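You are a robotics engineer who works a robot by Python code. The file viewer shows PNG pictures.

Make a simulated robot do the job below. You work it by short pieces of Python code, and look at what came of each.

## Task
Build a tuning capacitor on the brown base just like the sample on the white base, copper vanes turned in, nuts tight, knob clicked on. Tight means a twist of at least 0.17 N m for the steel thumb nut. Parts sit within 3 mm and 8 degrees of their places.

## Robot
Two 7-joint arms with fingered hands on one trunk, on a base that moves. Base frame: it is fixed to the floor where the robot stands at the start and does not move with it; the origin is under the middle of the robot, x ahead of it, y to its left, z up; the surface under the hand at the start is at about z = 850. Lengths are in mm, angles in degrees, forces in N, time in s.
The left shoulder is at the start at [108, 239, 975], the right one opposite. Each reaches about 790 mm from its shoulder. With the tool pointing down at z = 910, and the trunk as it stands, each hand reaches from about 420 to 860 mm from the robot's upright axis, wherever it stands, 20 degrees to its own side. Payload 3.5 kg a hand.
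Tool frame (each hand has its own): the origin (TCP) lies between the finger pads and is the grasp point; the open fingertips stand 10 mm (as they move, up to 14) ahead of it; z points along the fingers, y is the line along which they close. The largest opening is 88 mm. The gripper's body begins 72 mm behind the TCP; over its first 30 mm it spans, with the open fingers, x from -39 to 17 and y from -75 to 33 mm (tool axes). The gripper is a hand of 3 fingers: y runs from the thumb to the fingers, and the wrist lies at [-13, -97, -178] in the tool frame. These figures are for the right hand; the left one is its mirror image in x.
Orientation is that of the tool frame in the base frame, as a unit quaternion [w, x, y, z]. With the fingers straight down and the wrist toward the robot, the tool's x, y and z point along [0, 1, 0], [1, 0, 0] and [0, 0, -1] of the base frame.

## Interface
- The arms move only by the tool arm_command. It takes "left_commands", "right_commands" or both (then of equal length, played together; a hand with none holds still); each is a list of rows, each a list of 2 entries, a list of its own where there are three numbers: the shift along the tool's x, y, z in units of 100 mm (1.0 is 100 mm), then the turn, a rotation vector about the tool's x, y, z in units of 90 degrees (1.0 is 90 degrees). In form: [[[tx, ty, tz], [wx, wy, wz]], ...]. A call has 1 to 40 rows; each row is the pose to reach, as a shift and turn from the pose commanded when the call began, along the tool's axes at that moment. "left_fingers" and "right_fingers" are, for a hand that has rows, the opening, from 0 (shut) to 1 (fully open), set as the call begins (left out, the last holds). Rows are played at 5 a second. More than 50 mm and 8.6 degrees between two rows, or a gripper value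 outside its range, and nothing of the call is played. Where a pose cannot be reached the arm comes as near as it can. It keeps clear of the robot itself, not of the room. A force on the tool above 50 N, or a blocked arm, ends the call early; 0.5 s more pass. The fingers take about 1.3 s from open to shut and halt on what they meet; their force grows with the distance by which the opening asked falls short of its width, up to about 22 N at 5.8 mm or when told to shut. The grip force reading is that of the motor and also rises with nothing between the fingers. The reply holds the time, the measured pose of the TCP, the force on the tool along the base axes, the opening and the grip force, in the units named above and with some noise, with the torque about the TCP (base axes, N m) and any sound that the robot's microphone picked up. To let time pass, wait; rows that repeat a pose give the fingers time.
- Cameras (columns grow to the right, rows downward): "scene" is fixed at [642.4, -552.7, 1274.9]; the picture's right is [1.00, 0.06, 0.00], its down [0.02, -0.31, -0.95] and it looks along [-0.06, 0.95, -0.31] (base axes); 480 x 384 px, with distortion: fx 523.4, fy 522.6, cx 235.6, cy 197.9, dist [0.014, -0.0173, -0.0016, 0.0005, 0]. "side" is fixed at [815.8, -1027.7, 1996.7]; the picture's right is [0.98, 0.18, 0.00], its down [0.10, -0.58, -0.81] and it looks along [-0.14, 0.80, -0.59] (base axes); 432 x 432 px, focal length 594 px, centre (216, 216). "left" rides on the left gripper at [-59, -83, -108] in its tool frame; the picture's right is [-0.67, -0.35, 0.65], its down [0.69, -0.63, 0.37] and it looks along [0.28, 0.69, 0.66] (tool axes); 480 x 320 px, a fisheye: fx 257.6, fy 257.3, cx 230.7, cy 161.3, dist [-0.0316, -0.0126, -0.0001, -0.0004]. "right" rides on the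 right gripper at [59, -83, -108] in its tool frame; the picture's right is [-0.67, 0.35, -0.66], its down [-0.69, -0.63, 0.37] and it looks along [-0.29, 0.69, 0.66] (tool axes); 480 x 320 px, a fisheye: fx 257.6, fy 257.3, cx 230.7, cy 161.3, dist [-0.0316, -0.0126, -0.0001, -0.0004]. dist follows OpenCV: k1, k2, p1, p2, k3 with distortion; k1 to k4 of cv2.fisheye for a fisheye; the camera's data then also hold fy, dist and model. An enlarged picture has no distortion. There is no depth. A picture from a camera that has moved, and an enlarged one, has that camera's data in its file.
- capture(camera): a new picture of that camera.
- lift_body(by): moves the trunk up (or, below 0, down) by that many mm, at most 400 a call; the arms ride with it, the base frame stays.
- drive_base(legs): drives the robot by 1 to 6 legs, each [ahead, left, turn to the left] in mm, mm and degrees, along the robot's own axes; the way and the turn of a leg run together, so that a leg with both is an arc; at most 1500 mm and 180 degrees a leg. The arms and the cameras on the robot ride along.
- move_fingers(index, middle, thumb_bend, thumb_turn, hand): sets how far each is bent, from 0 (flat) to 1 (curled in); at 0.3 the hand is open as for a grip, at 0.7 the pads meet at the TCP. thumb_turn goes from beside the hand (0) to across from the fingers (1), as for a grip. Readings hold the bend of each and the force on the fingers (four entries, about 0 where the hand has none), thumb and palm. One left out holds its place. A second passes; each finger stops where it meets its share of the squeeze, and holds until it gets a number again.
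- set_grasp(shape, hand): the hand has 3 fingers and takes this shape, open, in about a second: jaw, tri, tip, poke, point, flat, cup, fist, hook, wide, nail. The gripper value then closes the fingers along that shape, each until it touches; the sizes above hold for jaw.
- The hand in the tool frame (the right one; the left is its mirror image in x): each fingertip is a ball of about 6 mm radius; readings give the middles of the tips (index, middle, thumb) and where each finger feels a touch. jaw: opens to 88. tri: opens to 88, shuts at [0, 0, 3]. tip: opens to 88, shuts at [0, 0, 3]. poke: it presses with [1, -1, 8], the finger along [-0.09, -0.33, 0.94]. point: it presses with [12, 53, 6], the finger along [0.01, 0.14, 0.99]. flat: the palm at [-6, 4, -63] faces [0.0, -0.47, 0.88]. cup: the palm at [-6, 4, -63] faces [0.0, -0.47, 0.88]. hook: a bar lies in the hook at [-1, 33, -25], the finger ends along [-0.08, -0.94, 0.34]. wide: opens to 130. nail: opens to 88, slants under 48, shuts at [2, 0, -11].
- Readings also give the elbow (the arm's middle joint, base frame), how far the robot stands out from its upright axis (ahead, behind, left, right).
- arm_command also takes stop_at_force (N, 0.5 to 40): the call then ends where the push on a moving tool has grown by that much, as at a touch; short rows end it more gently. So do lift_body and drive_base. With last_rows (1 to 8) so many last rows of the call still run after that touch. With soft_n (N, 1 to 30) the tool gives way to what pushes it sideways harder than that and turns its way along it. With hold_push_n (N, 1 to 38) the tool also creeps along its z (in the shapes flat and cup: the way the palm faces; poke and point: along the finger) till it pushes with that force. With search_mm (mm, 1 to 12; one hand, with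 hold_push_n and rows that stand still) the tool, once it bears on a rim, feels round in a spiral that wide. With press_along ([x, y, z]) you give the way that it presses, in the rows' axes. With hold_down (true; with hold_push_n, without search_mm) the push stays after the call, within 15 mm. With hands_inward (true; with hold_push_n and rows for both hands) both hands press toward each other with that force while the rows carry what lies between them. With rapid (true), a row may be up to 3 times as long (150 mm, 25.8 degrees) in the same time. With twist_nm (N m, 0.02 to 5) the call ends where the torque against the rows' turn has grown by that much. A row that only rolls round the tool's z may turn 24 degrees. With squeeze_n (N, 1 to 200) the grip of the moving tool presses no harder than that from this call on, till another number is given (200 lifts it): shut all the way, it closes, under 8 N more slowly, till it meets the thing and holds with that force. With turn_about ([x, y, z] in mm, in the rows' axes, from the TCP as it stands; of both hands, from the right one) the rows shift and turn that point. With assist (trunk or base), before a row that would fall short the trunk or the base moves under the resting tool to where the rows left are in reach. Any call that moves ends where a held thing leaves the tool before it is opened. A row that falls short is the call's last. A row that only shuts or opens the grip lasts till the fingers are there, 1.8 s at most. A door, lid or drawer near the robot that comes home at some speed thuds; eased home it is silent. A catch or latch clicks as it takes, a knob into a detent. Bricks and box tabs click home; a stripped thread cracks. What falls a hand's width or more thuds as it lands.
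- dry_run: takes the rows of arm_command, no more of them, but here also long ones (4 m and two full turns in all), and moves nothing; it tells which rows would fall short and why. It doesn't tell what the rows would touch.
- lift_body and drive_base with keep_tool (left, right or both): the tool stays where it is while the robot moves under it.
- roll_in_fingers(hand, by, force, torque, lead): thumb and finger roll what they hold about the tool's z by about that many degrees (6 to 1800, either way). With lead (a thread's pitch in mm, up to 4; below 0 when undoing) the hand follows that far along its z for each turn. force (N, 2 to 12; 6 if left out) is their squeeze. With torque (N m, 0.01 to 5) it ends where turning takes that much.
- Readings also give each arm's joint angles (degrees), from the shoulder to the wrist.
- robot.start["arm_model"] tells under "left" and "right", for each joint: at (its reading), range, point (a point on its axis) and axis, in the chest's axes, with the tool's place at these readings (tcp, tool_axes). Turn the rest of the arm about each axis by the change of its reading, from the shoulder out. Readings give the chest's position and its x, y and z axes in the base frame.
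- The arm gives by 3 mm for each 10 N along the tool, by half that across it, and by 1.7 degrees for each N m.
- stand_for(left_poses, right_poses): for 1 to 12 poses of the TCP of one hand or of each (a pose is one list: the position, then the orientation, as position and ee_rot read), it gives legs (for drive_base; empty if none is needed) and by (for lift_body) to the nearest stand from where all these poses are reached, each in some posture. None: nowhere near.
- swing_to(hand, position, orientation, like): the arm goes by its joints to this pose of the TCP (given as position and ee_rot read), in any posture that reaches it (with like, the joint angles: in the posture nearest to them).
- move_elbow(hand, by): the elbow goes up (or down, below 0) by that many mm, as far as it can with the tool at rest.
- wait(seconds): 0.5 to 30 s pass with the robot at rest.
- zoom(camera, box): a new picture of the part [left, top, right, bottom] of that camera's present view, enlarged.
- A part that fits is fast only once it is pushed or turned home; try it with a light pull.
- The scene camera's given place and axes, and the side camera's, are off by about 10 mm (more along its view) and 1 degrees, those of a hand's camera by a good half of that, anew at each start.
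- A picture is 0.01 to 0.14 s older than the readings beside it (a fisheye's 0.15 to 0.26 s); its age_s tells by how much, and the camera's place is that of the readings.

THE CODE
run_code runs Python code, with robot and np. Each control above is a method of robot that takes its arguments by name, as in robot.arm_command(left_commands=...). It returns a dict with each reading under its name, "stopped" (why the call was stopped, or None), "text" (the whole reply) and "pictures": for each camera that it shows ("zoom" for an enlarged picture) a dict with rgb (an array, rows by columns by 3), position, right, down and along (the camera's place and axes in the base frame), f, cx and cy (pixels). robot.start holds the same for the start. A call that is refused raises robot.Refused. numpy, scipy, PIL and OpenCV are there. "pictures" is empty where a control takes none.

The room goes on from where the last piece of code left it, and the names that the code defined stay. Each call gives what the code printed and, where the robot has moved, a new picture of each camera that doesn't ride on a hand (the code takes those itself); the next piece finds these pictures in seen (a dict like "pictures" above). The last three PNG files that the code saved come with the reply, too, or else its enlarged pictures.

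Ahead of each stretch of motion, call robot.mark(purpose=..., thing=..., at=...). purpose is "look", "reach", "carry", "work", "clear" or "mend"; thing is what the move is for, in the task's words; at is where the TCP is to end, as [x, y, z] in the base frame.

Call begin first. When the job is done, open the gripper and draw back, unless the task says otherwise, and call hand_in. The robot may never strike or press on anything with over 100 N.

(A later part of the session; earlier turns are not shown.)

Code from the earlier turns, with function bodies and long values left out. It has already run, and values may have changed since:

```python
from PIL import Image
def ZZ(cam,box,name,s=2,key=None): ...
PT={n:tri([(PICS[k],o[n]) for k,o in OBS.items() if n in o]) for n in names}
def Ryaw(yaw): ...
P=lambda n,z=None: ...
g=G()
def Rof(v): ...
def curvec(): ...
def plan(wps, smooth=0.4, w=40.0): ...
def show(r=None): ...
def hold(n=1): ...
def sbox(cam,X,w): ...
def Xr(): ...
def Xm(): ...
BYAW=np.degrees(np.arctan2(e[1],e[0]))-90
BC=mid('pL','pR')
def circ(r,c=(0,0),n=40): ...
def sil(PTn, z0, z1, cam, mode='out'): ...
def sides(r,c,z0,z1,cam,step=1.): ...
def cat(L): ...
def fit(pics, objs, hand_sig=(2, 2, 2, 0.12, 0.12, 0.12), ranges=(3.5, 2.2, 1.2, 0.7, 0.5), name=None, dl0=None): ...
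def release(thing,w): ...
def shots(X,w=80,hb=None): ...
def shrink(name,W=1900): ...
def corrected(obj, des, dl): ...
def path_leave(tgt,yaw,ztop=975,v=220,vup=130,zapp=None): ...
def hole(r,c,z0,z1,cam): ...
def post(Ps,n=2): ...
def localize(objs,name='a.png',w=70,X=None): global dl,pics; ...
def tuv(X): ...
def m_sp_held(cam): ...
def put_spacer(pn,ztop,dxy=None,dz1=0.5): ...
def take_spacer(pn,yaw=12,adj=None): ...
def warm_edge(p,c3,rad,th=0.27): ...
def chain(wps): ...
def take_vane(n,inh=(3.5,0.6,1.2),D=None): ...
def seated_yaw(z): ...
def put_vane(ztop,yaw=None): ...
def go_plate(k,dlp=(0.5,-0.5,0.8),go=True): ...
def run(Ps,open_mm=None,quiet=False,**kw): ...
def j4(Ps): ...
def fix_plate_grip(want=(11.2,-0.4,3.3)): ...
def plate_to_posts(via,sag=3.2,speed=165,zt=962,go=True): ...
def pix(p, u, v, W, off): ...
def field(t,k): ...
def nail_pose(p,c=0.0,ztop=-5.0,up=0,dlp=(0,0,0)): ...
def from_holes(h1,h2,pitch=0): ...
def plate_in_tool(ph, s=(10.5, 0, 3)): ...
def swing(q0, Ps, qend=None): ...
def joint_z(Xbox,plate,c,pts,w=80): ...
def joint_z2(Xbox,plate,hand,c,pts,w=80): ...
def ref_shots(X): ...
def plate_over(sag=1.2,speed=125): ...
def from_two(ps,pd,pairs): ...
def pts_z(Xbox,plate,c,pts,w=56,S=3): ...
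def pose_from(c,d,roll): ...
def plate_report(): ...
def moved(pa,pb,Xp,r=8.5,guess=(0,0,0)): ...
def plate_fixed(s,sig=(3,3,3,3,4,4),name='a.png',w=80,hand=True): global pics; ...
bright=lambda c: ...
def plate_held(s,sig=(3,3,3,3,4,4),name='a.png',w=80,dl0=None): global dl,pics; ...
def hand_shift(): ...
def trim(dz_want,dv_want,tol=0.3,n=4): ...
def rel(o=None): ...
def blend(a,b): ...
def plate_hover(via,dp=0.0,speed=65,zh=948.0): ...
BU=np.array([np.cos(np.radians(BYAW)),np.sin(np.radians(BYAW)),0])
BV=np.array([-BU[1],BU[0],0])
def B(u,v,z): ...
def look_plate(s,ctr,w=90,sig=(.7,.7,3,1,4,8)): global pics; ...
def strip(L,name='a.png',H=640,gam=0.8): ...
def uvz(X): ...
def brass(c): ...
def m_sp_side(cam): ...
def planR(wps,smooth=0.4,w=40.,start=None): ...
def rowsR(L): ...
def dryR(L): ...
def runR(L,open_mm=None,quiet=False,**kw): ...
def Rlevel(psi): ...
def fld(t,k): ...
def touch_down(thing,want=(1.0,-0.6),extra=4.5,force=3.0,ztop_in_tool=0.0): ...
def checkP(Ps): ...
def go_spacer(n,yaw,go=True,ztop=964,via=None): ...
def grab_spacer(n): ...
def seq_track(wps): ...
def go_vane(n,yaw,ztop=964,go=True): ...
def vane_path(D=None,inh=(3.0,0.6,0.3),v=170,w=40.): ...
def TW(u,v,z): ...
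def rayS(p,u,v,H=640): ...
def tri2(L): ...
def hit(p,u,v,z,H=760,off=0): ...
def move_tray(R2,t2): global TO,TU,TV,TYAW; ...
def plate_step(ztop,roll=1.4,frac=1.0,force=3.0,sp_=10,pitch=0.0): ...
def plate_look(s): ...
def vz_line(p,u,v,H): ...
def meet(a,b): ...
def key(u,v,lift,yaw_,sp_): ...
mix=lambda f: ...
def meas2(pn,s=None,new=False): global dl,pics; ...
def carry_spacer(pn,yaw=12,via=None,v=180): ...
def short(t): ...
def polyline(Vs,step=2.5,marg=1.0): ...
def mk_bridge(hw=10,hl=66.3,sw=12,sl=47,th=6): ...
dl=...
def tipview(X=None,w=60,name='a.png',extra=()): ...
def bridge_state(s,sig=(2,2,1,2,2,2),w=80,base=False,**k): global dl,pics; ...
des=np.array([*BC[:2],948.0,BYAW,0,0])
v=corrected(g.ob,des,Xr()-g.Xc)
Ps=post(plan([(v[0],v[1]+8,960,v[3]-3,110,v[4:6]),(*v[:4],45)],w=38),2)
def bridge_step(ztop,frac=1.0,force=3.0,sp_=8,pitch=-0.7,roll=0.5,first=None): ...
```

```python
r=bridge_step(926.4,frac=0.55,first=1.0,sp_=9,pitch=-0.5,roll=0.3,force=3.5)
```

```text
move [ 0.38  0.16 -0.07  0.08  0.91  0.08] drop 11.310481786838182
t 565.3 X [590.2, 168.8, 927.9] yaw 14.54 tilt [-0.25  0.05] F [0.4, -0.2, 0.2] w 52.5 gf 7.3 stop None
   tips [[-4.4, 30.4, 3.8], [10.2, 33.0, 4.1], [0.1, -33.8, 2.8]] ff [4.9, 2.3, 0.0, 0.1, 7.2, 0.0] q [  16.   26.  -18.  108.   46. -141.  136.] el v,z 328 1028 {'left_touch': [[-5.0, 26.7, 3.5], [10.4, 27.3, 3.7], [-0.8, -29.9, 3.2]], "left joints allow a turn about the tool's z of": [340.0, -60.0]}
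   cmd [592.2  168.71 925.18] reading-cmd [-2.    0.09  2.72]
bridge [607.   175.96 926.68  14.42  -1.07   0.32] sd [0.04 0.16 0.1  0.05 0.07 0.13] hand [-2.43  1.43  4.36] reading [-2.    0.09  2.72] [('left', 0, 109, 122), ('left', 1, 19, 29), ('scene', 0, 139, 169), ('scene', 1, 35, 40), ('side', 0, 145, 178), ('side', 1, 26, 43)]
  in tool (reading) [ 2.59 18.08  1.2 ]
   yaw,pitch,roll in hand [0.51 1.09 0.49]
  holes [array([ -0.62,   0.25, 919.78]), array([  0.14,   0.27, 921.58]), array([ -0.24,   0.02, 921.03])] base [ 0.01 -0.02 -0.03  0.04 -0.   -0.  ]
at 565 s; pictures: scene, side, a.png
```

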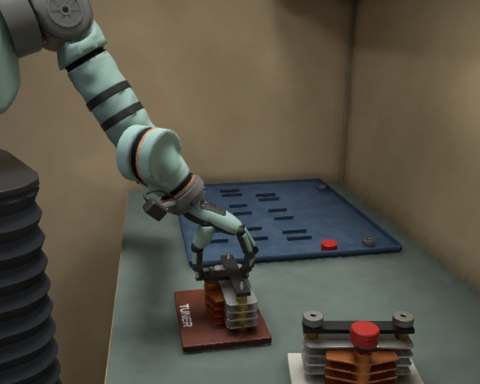

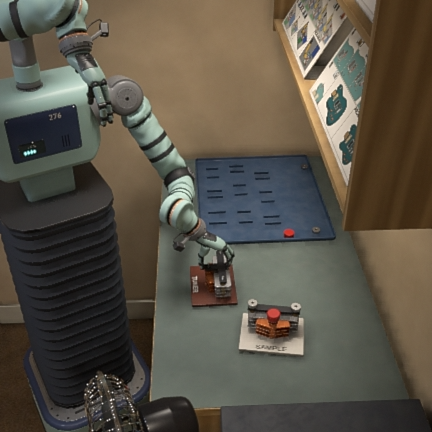

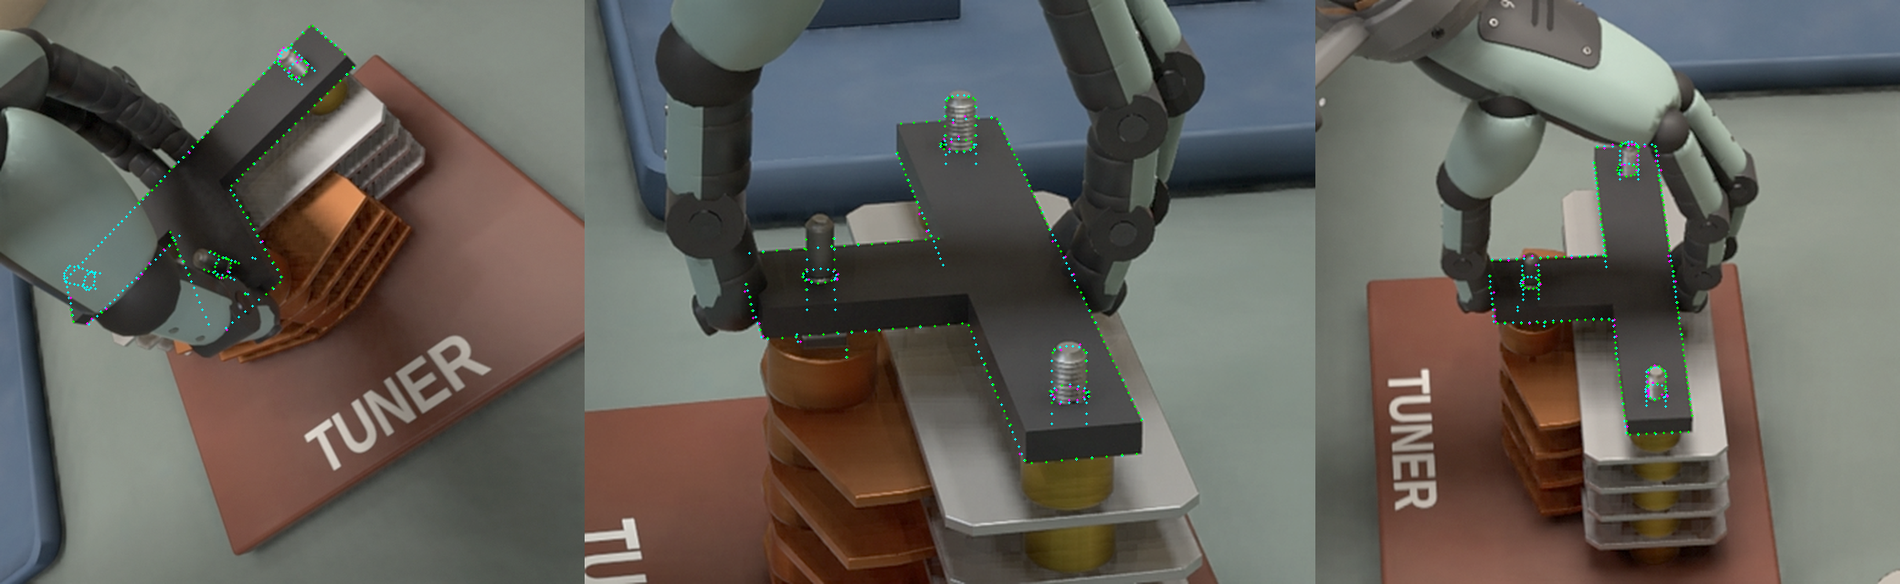

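```python
release('bridge',69)
import re
seen_=set()
for t in g.log:
    m=re.search(r'left_fingertips: (.*)',t)
    if m:
        T=np.array(eval(m.group(1)))
        if abs(T[0,1]-T[1,1])>8 or abs(T[0,2]-T[1,2])>6:
            k=tuple((T/6).round().ravel())
            if k not in seen_: seen_.add(k);print(T.tolist())
print(g.r['text'])
L=[ZZ('scene',sbox('scene',PT['N1']-[0,0,5],40),None),ZZ('scene',sbox('scene',PT['N2']-[0,0,5],35),None),ZZ('scene',sbox('scene',PT['K']-[0,0,8],45),None)]
strip(L,'a.png',H=500,gam=0.65)
L=[ZZ('scene',sbox('scene',PT['snL']-[0,0,10],50),None),ZZ('scene',sbox('scene',PT['snR']-[0,0,10],50),None),ZZ('scene',sbox('scene',PT['sK']-[0,0,12],60),None)]
strip(L,'b.png',H=500,gam=0.65)
L=[ZZ('side',sbox('side',PT[k]-[0,0,5],30),None) for k in ('N1','N2','K','sK')]
strip(L,'c.png',H=470,gam=0.65)
```

```text
[[-0.2, 29.4, -10.3], [7.5, -2.7, -40.2], [-1.1, -29.9, -11.0]]
[[-1.5, 23.2, -10.2], [6.9, -3.2, -47.6], [-1.3, -27.4, -10.7]]
[[-2.5, 18.3, -11.4], [7.9, -2.9, -41.0], [-1.2, -20.6, -11.2]]
[[-0.1, 30.7, -11.4], [7.0, -3.3, -40.4], [-0.1, -31.4, -10.5]]
[[-0.8, 25.2, -11.6], [7.4, -2.0, -47.4], [0.2, -25.3, -11.3]]
[[0.5, 30.0, -10.5], [8.8, -2.5, -38.3], [0.7, -30.5, -11.0]]
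[[-1.5, 23.8, -10.9], [6.9, -3.1, -45.2], [-1.7, -25.2, -11.0]]
[[-1.4, 18.2, -11.7], [7.3, -3.2, -39.4], [-0.7, -18.3, -12.9]]
[[-1.4, 23.8, -10.7], [6.7, -2.9, -43.8], [-1.3, -28.1, -10.4]]
[[-1.3, 25.6, -11.2], [6.7, -2.6, -44.2], [0.6, -26.1, -11.1]]
time_s: 566.6
left_position: [590.2, 168.7, 928.0]
left_ee_rot: [0.0, 0.612, 0.791, -0.002]
left_force: [-0.8, 0.1, 0.5]
left_mean force: [0.19, 0.1, -0.37]
left_ft_torque: [-0.04, 0.02, 0.01]
left_width: 70.7
left_finger_force: 0.0
left_shape: jaw
left_bend: [0.39, 0.38, 0.38, 0.99]
left_finger forces: [0.0, 0.1, 0.0, 0.1, 0.0, 0.0]
left_fingertips: [[-5.3, 40.4, 3.4], [9.7, 41.0, 3.9], [0.6, -41.4, 2.0]]
left_joint angles: [16.0, 25.6, -18.1, 107.9, 46.4, -141.3, 136.0]
left_elbow: [432.5, 431.1, 1028.3]
right_position: [388.1, -4.5, 1460.5]
right_ee_rot: [0.0, 0.941, 0.339, 0.0]
right_force: [-1.1, 0.0, -0.3]
right_mean force: [-0.01, 0.02, 0.32]
right_ft_torque: [0.04, 0.02, -0.01]
right_width: 87.5
right_finger_force: 0.0
right_shape: jaw
right_bend: [0.3, 0.3, 0.3, 0.97]
right_finger forces: [0.0, 0.0, 0.1, 0.1, 0.0, 0.1]
right_fingertips: [[5.3, 49.9, 2.3], [-9.3, 49.2, 2.7], [0.0, -49.7, 0.8]]
right_joint angles: [145.6, 34.4, -94.2, 71.6, -99.5, 101.7, -146.2]
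right_elbow: [40.6, 0.4, 1566.1]
left joints allow a turn about the tool's z of: [340.0, -60.0]
trunk travel left (down, up): [-362.0, 92.0]
robot x, y, heading: [80.0, 299.6, -50.5]
stands out: [493.0, 253.0, 429.0, 295.0]
chest position: [65.5, 314.6, 1286.5]
chest axes: [[0.6369, -0.7705, -0.0263], [0.7708, 0.6371, -0.001], [0.0175, -0.0196, 0.9997]]
at 567 s; pictures: scene, side, a.png, b.png, c.png
```

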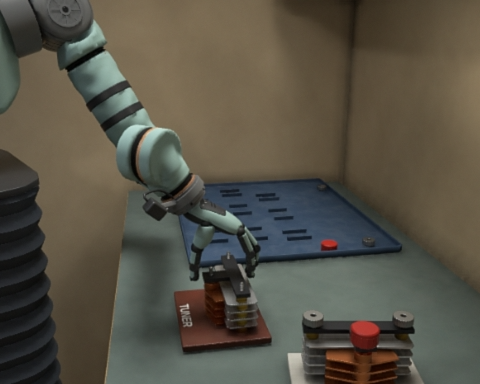

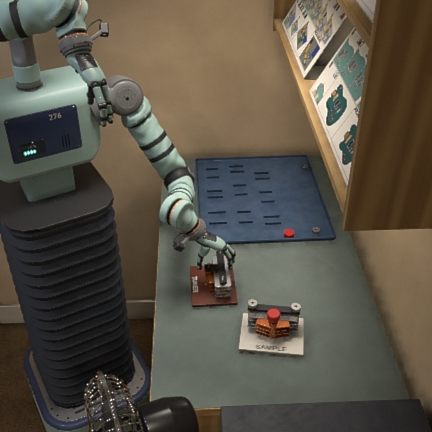

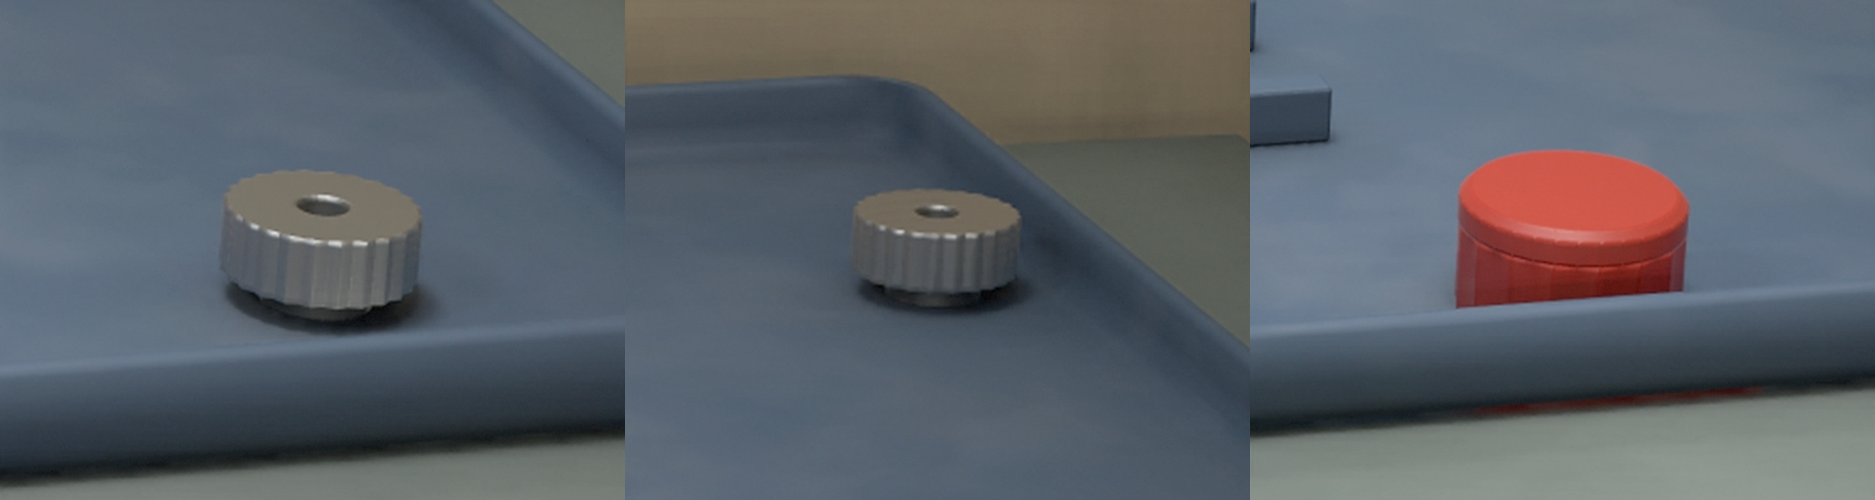

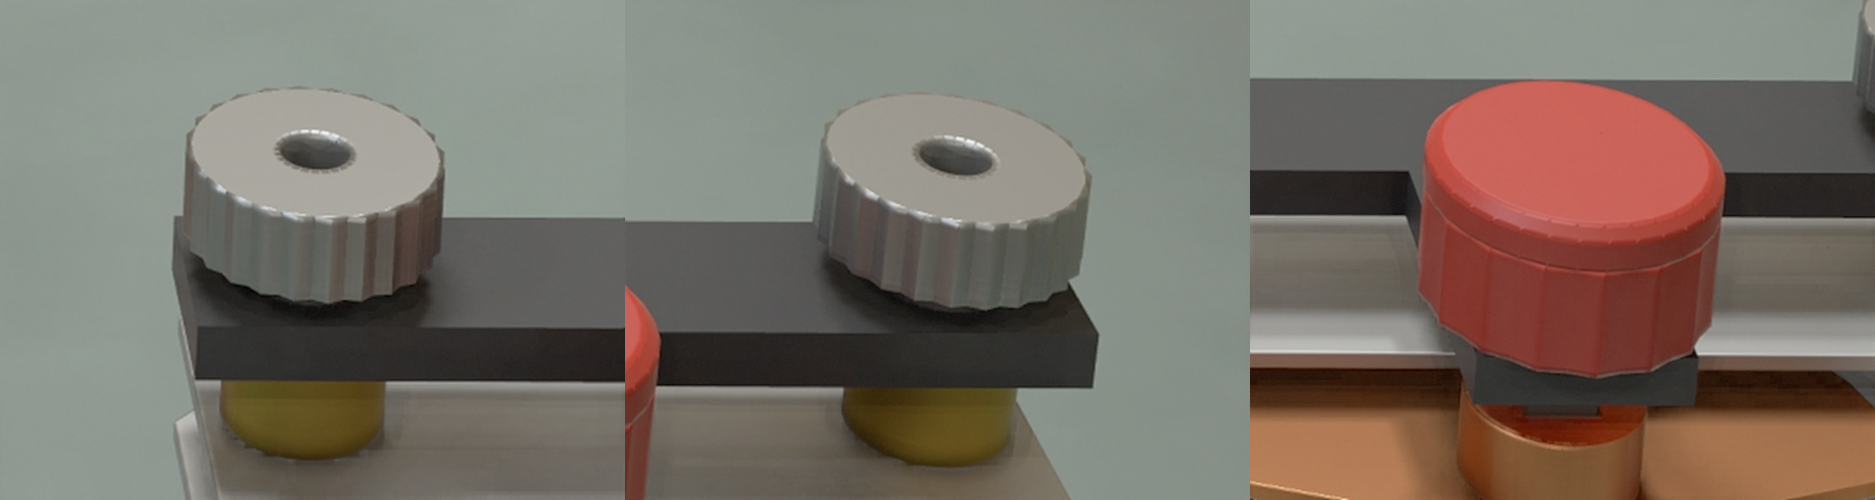

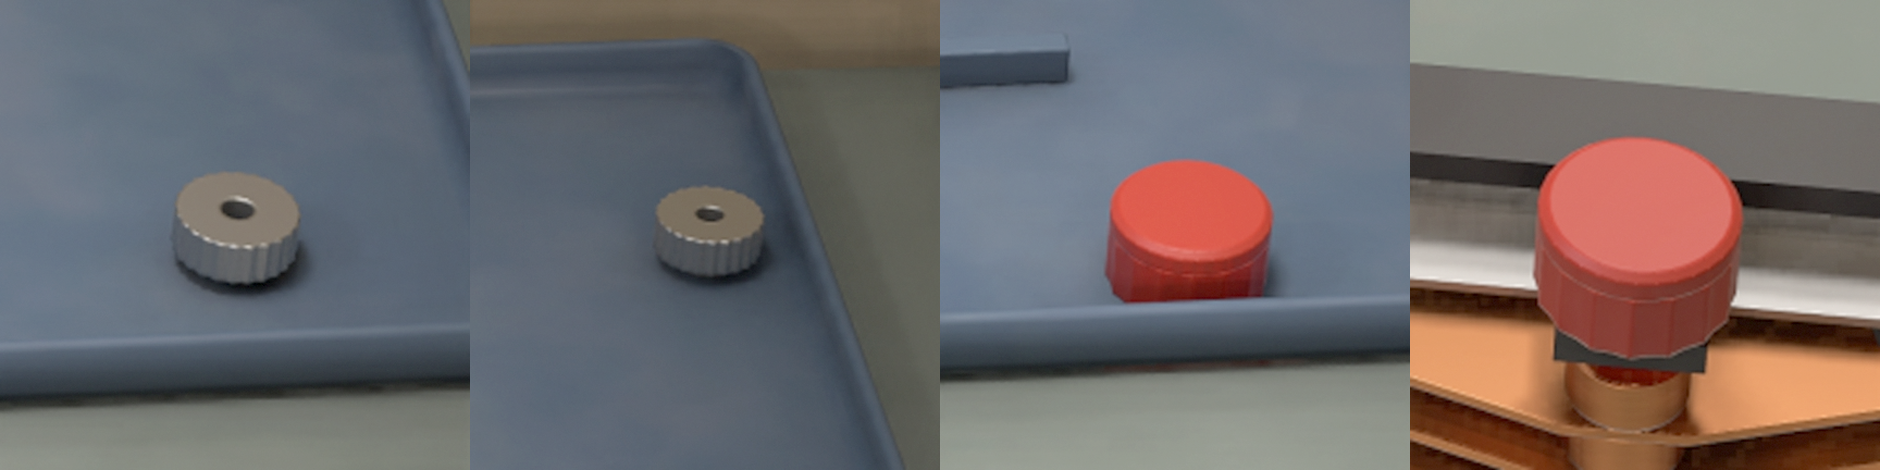

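```python
def m_nut(cam): return cat([sil(circ(12.7,n=60),-9.9,-0.2,cam),sides(12.7,(0,0),-9,-1,cam),hole(3.2,(0,0),-0.3,-0.2,cam)])
def m_knob(cam): return cat([sil(circ(15.9,n=60),-17,-1.3,cam,'far'),sides(15.95,(0,0),-9,-2,cam),sil(circ(14.5,n=60),0,0,cam,'top')])
ims=[]
for k,m,s in (('N1',m_nut,PT['N1']),('N2',m_nut,PT['N2']),('K',m_knob,PT['K']+[0,0,-2]),('snL',m_nut,PT['snL']),('sK',m_knob,PT['sK'])):
    pics=[ZZ('scene',sbox('scene',s-[0,0,5],50),None),ZZ('side',sbox('side',s-[0,0,5],35),None)]
    o,_,sd=fit(pics,[(m,list(s)+[0,0,0],(4,4,3,.01,.01,.01),None)],name='a.png',ranges=(3,2,1.2,.7,.5));print(k,o[0][:3],'was',s,sd[6:9],g.fitinfo,tuv(o[0][:3]))
    ims.append(np.array(Image.open('a.png').resize((900,400))));globals()['F_'+k]=o[0][:3]
Image.fromarray(np.vstack([np.hstack(ims[:2]),np.hstack(ims[2:4])])).save('a.png')
from scipy.spatial.transform import Rotation as Rot
def pose7(X,yaw): q=Rot.from_matrix(Ryaw(yaw)).as_quat();return [float(a) for a in X]+[float(q[3]),float(q[0]),float(q[1]),float(q[2])]
for yw in (85,100,-60):
    r=robot.stand_for(left_poses=[pose7(P('N2',866),yw),pose7(P('N2',900),yw),pose7(P('pL',945),14),pose7(P('pR',945),14),pose7(P('K',868),13),pose7(P('sh',945),14)]);print(yw,r['text'])
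```

```text
N1 [857.15 460.36 868.84] was [856.87 460.55 868.95] [0.07 0.24 0.14] [('scene', 0, 52, 68), ('side', 0, 47, 64)] [ 226.99 -258.19]
N2 [799.58 833.5  868.77] was [800.38 833.93 868.82] [0.07 0.3  0.13] [('scene', 0, 52, 65), ('side', 0, 53, 67)] [256.07 118.23]
K [775.75 424.56 872.34] was [773.72 421.26 872.81] [0.07 0.37 0.23] [('scene', 0, 24, 44), ('side', 0, 26, 43)] [ 139.57 -274.49]
snL [710.43  39.96 938.17] was [710.36  36.18 940.92] [0.05 0.23 0.17] [('scene', 0, 43, 70), ('side', 0, 38, 54)] [ -11.77 -634.04]
sK [765.99   4.33 945.65] was [765.78   4.52 945.14] [0.04 0.18 0.14] [('scene', 0, 76, 107), ('side', 0, 82, 101)] [  34.19 -681.41]
85 legs: [[-75.0, 75.0, 0.0]]
by: -200.0
100 legs: [[-75.0, 75.0, 0.0]]
by: -200.0
-60 legs: None
by: None
at 567 s; pictures: scene, side, a.png
```

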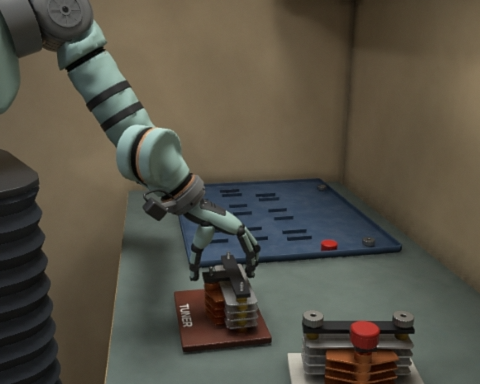

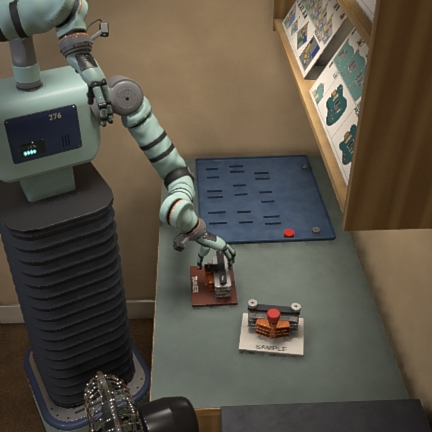

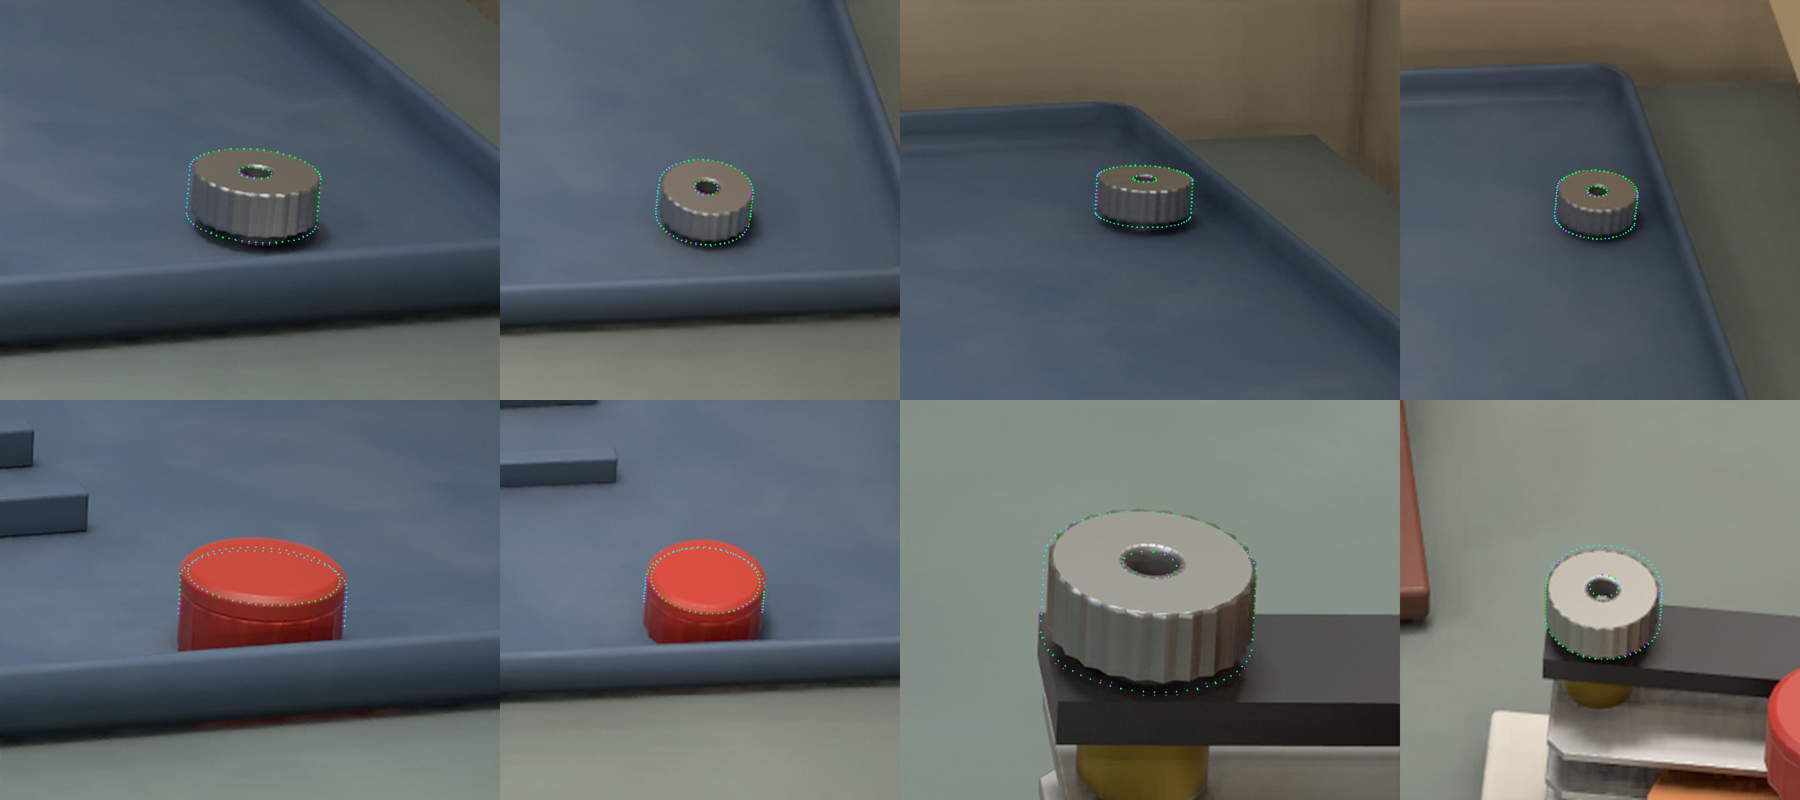

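```python
def mk_nut(r=12.4,h=9.0,rh=3.3):
    def m(cam): return cat([sil(circ(r-0.1,n=60),-h,-0.3,cam),sides(r,(0,0),-h+1,-1,cam),hole(rh,(0,0),-0.3,-0.3,cam)])
    return m
PN={k:[ZZ('scene',sbox('scene',PT[k]-[0,0,5],50),None),ZZ('side',sbox('side',PT[k]-[0,0,5],35),None)] for k in ('snL','snR','N1','N2','K','sK')}
for r_,h in ((12.0,8),(12.0,9),(12.4,8),(12.4,8.5),(12.4,9),(12.7,8.5)):
    out=[]
    for k in ('snL','snR','N1'):
        o,_,sd=fit(PN[k],[(mk_nut(r_,h),list(PT[k])+[0,0,0],(4,4,3,.01,.01,.01),None)],ranges=(1.5,1.0,.7,.5));out.append((o[0][:3].round(1).tolist(),sum(f[2] for f in g.fitinfo)))
    print(r_,h,out)
def red(c): return (c[...,0]-c[...,2])/(c.sum(-1)+1e-6)>0.15
def m_knob(cam): return cat([sil(circ(15.2,n=60),-17,-0.4,cam,'far'),sides(15.9,(0,0),-6,-2,cam,0.5)])
ims=[]
for k,s in (('K',[775.7,424.5,874.2]),('sK',PT['sK'])):
    o,_,sd=fit(PN[k],[(m_knob,list(s)+[0,0,0],(4,4,3,.01,.01,.01),red)],name='a.png',ranges=(2,1.2,.7,.5));print(k,o[0][:3],sd[6:9],g.fitinfo,tuv(o[0][:3]));ims.append(np.array(Image.open('a.png').resize((900,400))))
Image.fromarray(np.hstack(ims)).save('a.png')
```

```text
12.0 8 [([710.4, 36.4, 940.8], 96), ([818.0, 41.9, 940.8], 94), ([857.5, 461.0, 869.1], 101)]
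12.0 9 [([710.5, 36.2, 940.8], 103), ([818.0, 41.8, 940.8], 115), ([857.5, 460.9, 869.1], 100)]
12.4 8 [([710.4, 36.1, 940.6], 105), ([818.0, 41.7, 940.6], 112), ([857.5, 460.5, 869.1], 110)]
12.4 8.5 [([710.4, 36.3, 940.4], 138), ([818.0, 42.0, 940.3], 126), ([857.5, 460.3, 869.1], 115)]
12.4 9 [([710.4, 36.4, 940.5], 142), ([818.0, 41.8, 940.6], 139), ([857.6, 460.8, 868.9], 158)]
12.7 8.5 [([710.1, 36.1, 940.5], 107), ([817.8, 41.5, 940.6], 98), ([857.5, 460.5, 868.8], 96)]
K [775.81 425.89 873.8 ] [0.05 0.28 0.17] [('scene', 0, 44, 48), ('side', 0, 40, 47)] [ 139.94 -273.2 ]
sK [765.99   4.3  945.47] [0.05 0.23 0.18] [('scene', 0, 42, 47), ('side', 0, 36, 42)] [  34.19 -681.44]
at 567 s; pictures: a.png
```

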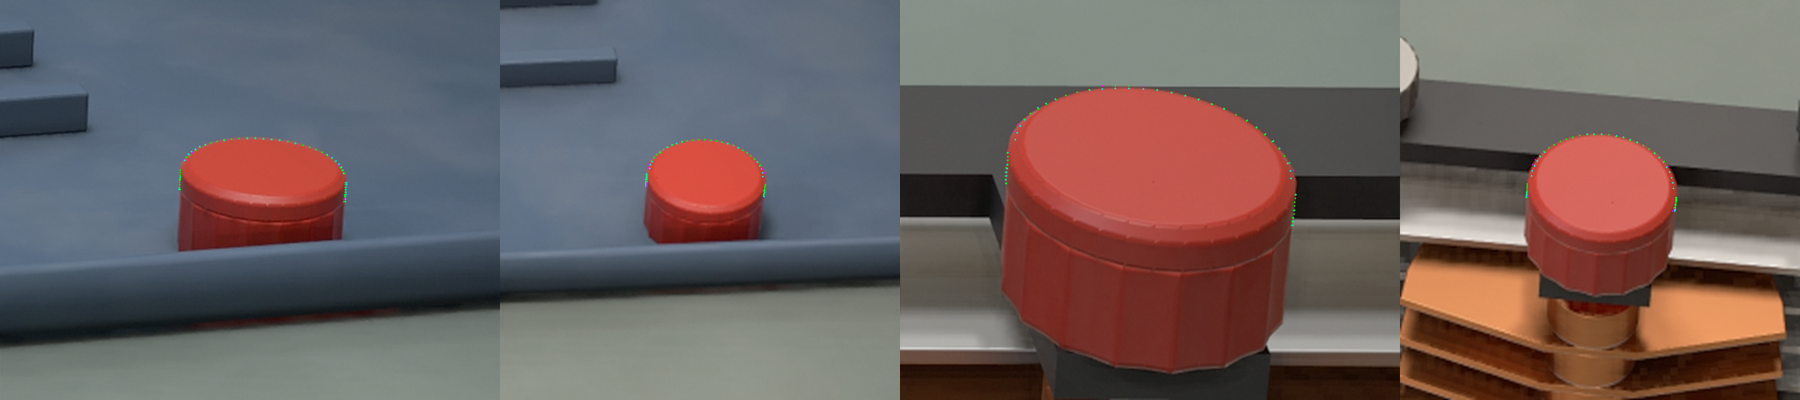

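```python
m_nut=mk_nut(12.4,9.0)
PT['N1']=np.array([857.6,460.8,868.9]);PT['K']=np.array([775.8,425.9,873.8])
o,_,_=fit(PN['N2'],[(m_nut,list(PT['N2'])+[0,0,0],(4,4,.2,.01,.01,.01),None)],ranges=(1.5,1.0,.7,.5));PT['N2']=o[0][:3];print(PT['N2'],tuv(PT['N2']))
g.Xc=Xr()+[0.3,-0.8,-0.5]
tg=P('N1',890)+[-1.5,0,0];Ps=path_leave(tg,13,ztop=960,zapp=915)[:-1]
if checkP(Ps):
    robot.mark(purpose='reach',thing='thumb nut',at=list(P('N1',867.6)))
    run(Ps)
    r=robot.set_grasp(shape='tip',hand='left');g.r=r;show()
    o=localize([(m_nut,list(PT['N1'])+[0,0,0],(.3,.3,.1,.01,.01,.01),None)],w=70);print('in tool',(o[0][:3]-g.Xc-dl[:3])@g.Rc,'by reading',(o[0][:3]-Xr())@g.Rc)
```

```text
[799.78 833.91 868.86] [256.36 118.58]
15 every row is in reach j4 max 111 j6 min -146 j7 max 136 el v max 463 end [  6.  60.  -3.  62.  48. -63.  72.]
t 569.8 X [859.0, 460.2, 890.5] yaw 12.34 tilt [-0.18  0.14] F [-0.3, 0.5, 0.5] w 70.9 gf 0.1 stop None
   tips [[-5.3, 40.4, 3.4], [8.6, 41.7, 3.3], [0.6, -41.4, 2.0]] ff [0.0, 0.0, 0.0, 0.0, 0.1, 0.0] q [  5.  59.   0.  63.  48. -63.  70.] el v,z 443 1134 {"left joints allow a turn about the tool's z of": [60.0, -60.0]}
   cmd [856.1 460.8 890. ] reading-cmd [ 2.9 -0.6  0.5]
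t 570.7 X [858.9, 460.0, 890.5] yaw 12.34 tilt [-0.18  0.14] F [-0.2, -0.6, -0.5] w 87.7 gf 0.1 stop None
   tips [[0.2, 49.6, 1.9], [8.2, -2.9, -36.2], [0.5, -50.7, 0.9]] ff [0.1, 0.1, 0.1, 0.0, 0.0, 0.1] q [  5.  59.   0.  63.  48. -63.  70.] el v,z 443 1134 {}
hand [ 1.57 -2.27  1.41 -0.01 -0.01 -0.  ] sd [0.34 0.39 0.61] reading [ 2.8 -0.8  0.5] 
thing [857.58 460.9  868.88  -0.     0.    -0.  ] [('left', 0, 81, 84), ('scene', 0, 72, 83), ('side', 0, 81, 86)]
in tool [ 2.33  0.44 22.53] by reading [ 1.17 -1.08 21.62]
at 571 s; pictures: scene, side, a.png
```

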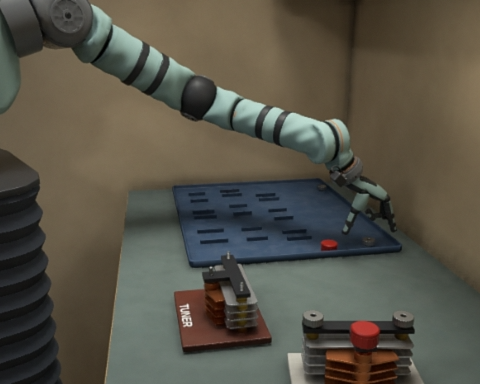

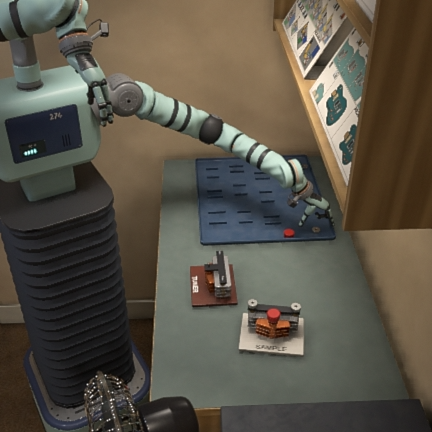

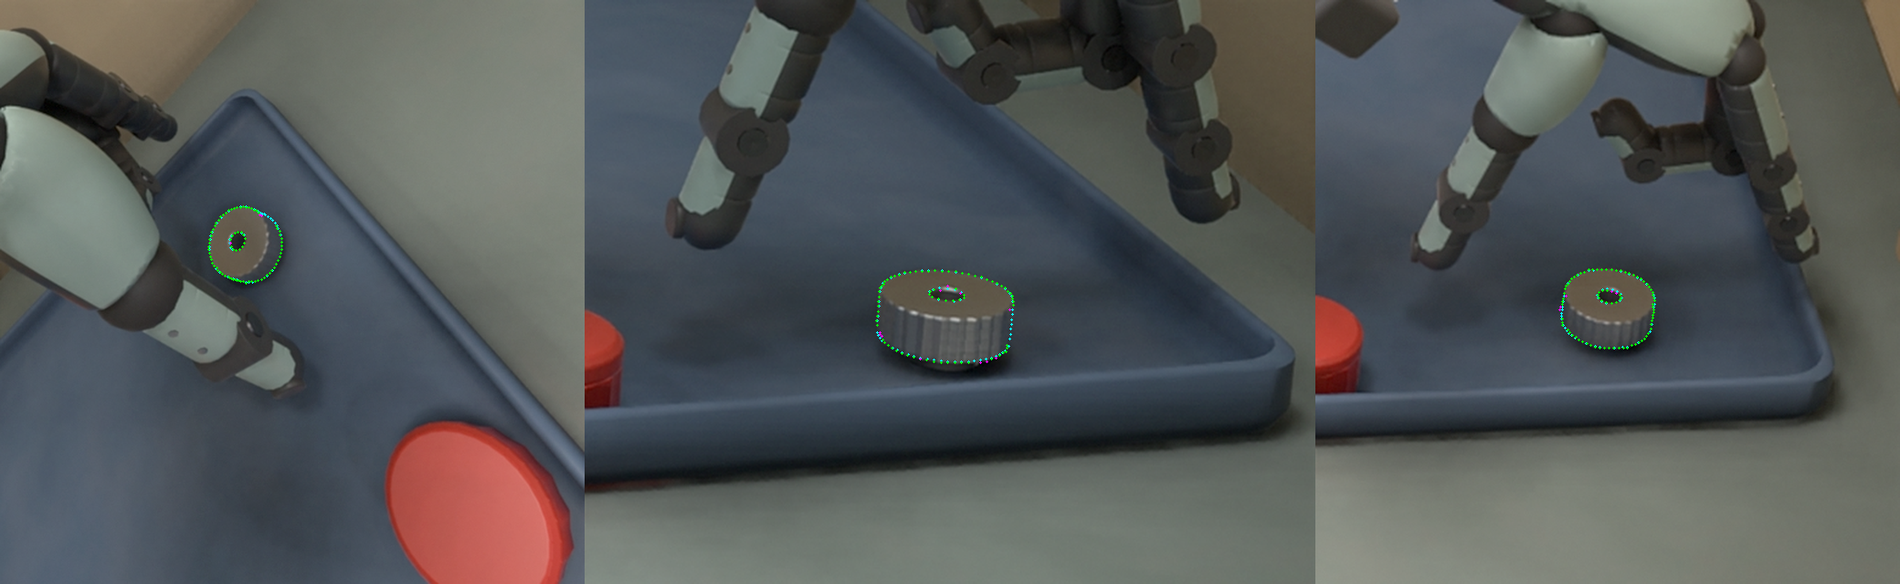

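```python
X=Xm()+g.Rc@[1.5,-0.2,23.2]
robot.mark(purpose='reach',thing='thumb nut',at=list(X))
run(post(plan([(*X,None,24)],smooth=0.4),1),open_mm=34)
o=localize([(m_nut,list(PT['N1'])+[0,0,0],(.3,.3,.1,.01,.01,.01),None)],w=50);print('in tool',(o[0][:3]-g.Xc-dl[:3])@g.Rc,'by reading',(o[0][:3]-Xr())@g.Rc)
tipview(w=50,name='b.png',extra=[PT['N1']-[0,0,4.5]+s*12.4*g.Rc[:,1] for s in (-1,1)])
```

```text
t 572.6 X [857.7, 461.4, 864.8] yaw 12.34 tilt [-0.18  0.14] F [0.5, 0.3, 0.5] w 35.4 gf 0.2 stop None
   tips [[0.3, 22.0, 3.2], [7.5, -3.4, -39.3], [0.0, -24.0, 1.2]] ff [0.0, 0.1, 0.0, 0.0, 0.1, 0.0] q [  7.  57.  -1.  59.  46. -59.  69.] el v,z 434 1125 {"left joints allow a turn about the tool's z of": [30.0, -60.0]}
   cmd [855.57 462.22 866.8 ] reading-cmd [ 2.13 -0.82 -2.  ]
hand [ 1.51 -1.33  0.46 -0.01  0.   -0.  ] sd [0.44 0.39 0.59] reading [ 2.13 -0.82 -2.  ] 
thing [857.48 460.9  868.86   0.     0.    -0.  ] [('left', 0, 69, 72), ('scene', 0, 76, 89), ('side', 0, 76, 90)]
in tool [-0.07  0.4  -1.6 ] by reading [-0.44 -0.32 -4.06]
at 573 s; pictures: scene, side, a.png, b.png
```

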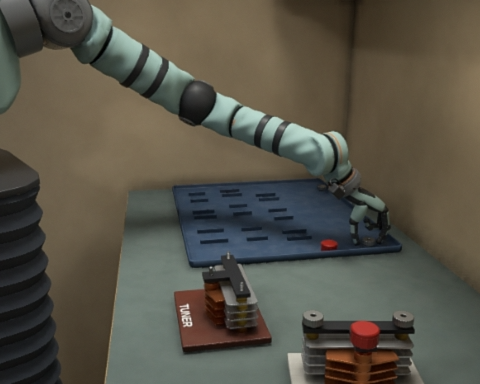

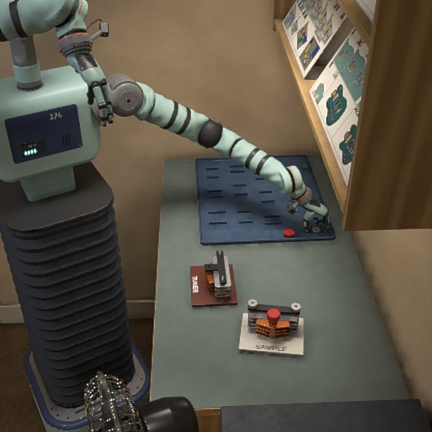

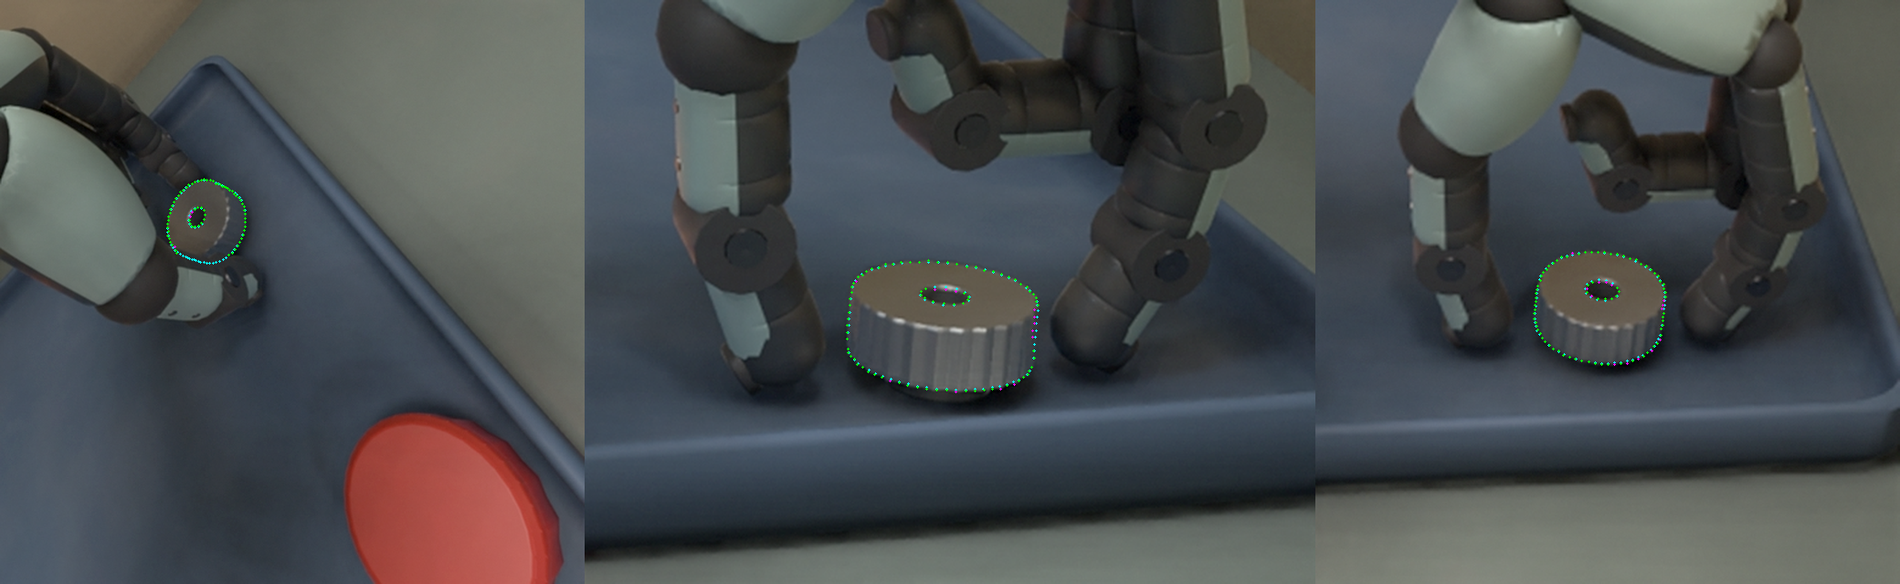

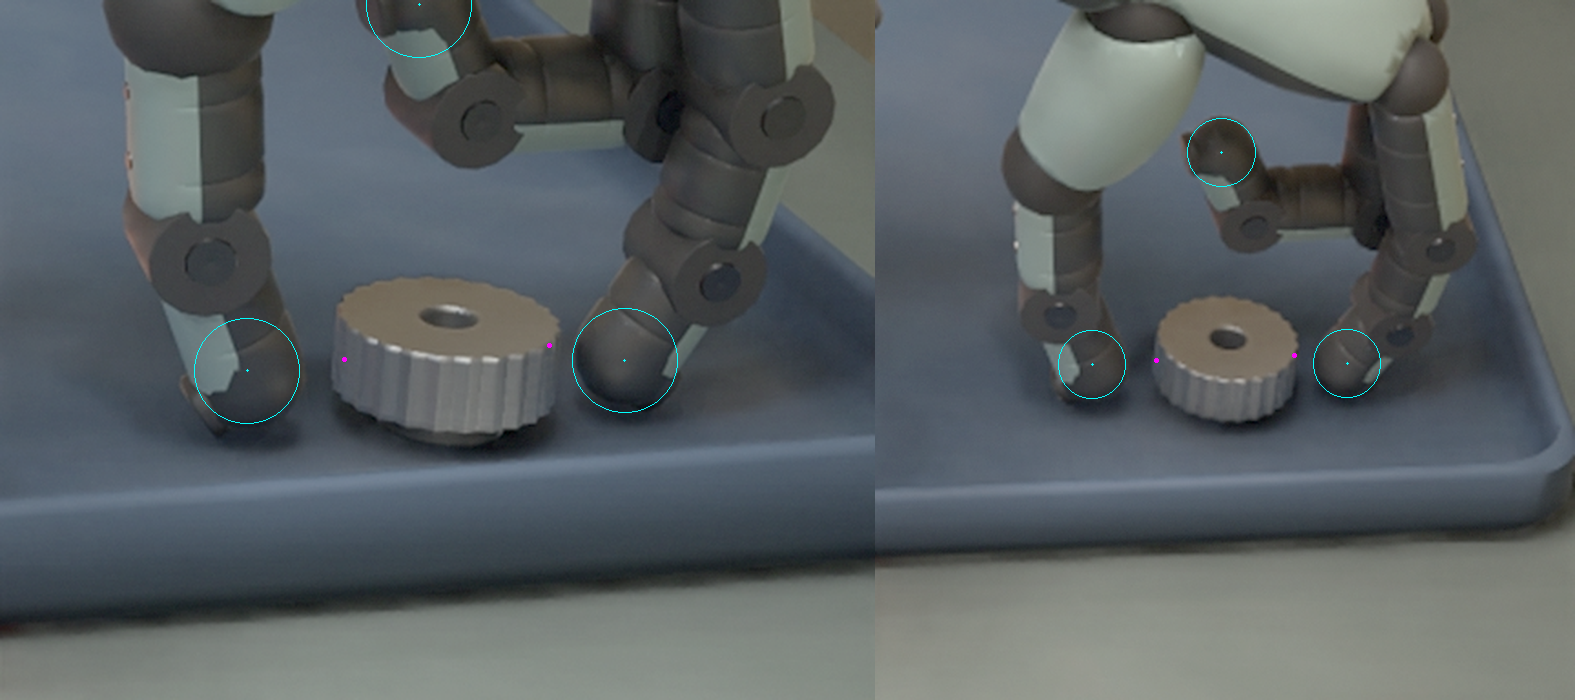

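```python
r=run(hold(3),open_mm=16,squeeze_n=7.9)
def nut_state(s,model=None,sig=(2,2,2,.01,4,4),w=50,test=None,hand=True,**k):
    global dl,pics
    pics=shots(np.array(s[:3])-[0,0,7],w=w)
    o,dl,sd=fit(pics if hand else pics[1:],[(model or m_nut,s,sig,test)],name='a.png',dl0=Xr()-g.Xc,hand_sig=(3,3,3,.15,.15,.15),**k);shrink('a.png');g.ob=o[0]
    print('thing',o[0],'sd',sd[6:12],'hand',dl[:3],'reading',Xr()-g.Xc,g.fitinfo);print('  in tool (reading)',(o[0][:3]-Xr())@g.Rc,'(hand cam)',(o[0][:3]-g.Xc-dl[:3])@g.Rc);return o[0]
nut_state(list(PT['N1'])+[0,0,0])
```

```text
t 574.1 X [857.7, 461.3, 864.6] yaw 12.34 tilt [-0.18  0.14] F [-0.5, 0.3, -0.2] w 22.3 gf 7.8 stop None
   tips [[0.2, 15.8, 3.1], [6.8, -3.3, -44.4], [0.0, -15.2, 2.4]] ff [6.0, 0.0, 0.0, 0.0, 6.0, 0.1] q [  7.  57.  -1.  59.  46. -59.  69.] el v,z 434 1125 {'left_mean force': [0.34, -0.09, 0.0], 'left_touch': [[0.2, 12.8, 2.7], None, [0.0, -12.1, 1.9]], 'right_mean force': [0.13, 0.11, -0.01], "left joints allow a turn about the tool's z of": [30.0, -60.0]}
   cmd [855.57 462.22 866.8 ] reading-cmd [ 2.13 -0.92 -2.2 ]
thing [857.18 461.12 868.98  -0.     0.49   0.44] sd [0.06 0.21 0.12 0.01 0.3  0.43] hand [ 0.69 -1.82  0.31] reading [ 2.13 -0.92 -2.2 ] [('left', 0, 66, 74), ('scene', 0, 64, 76), ('side', 0, 71, 86)]
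  in tool (reading) [-0.06 -0.54 -4.38] (hand cam) [ 0.5   1.06 -1.87]
at 574 s; pictures: scene, side, a.png
```

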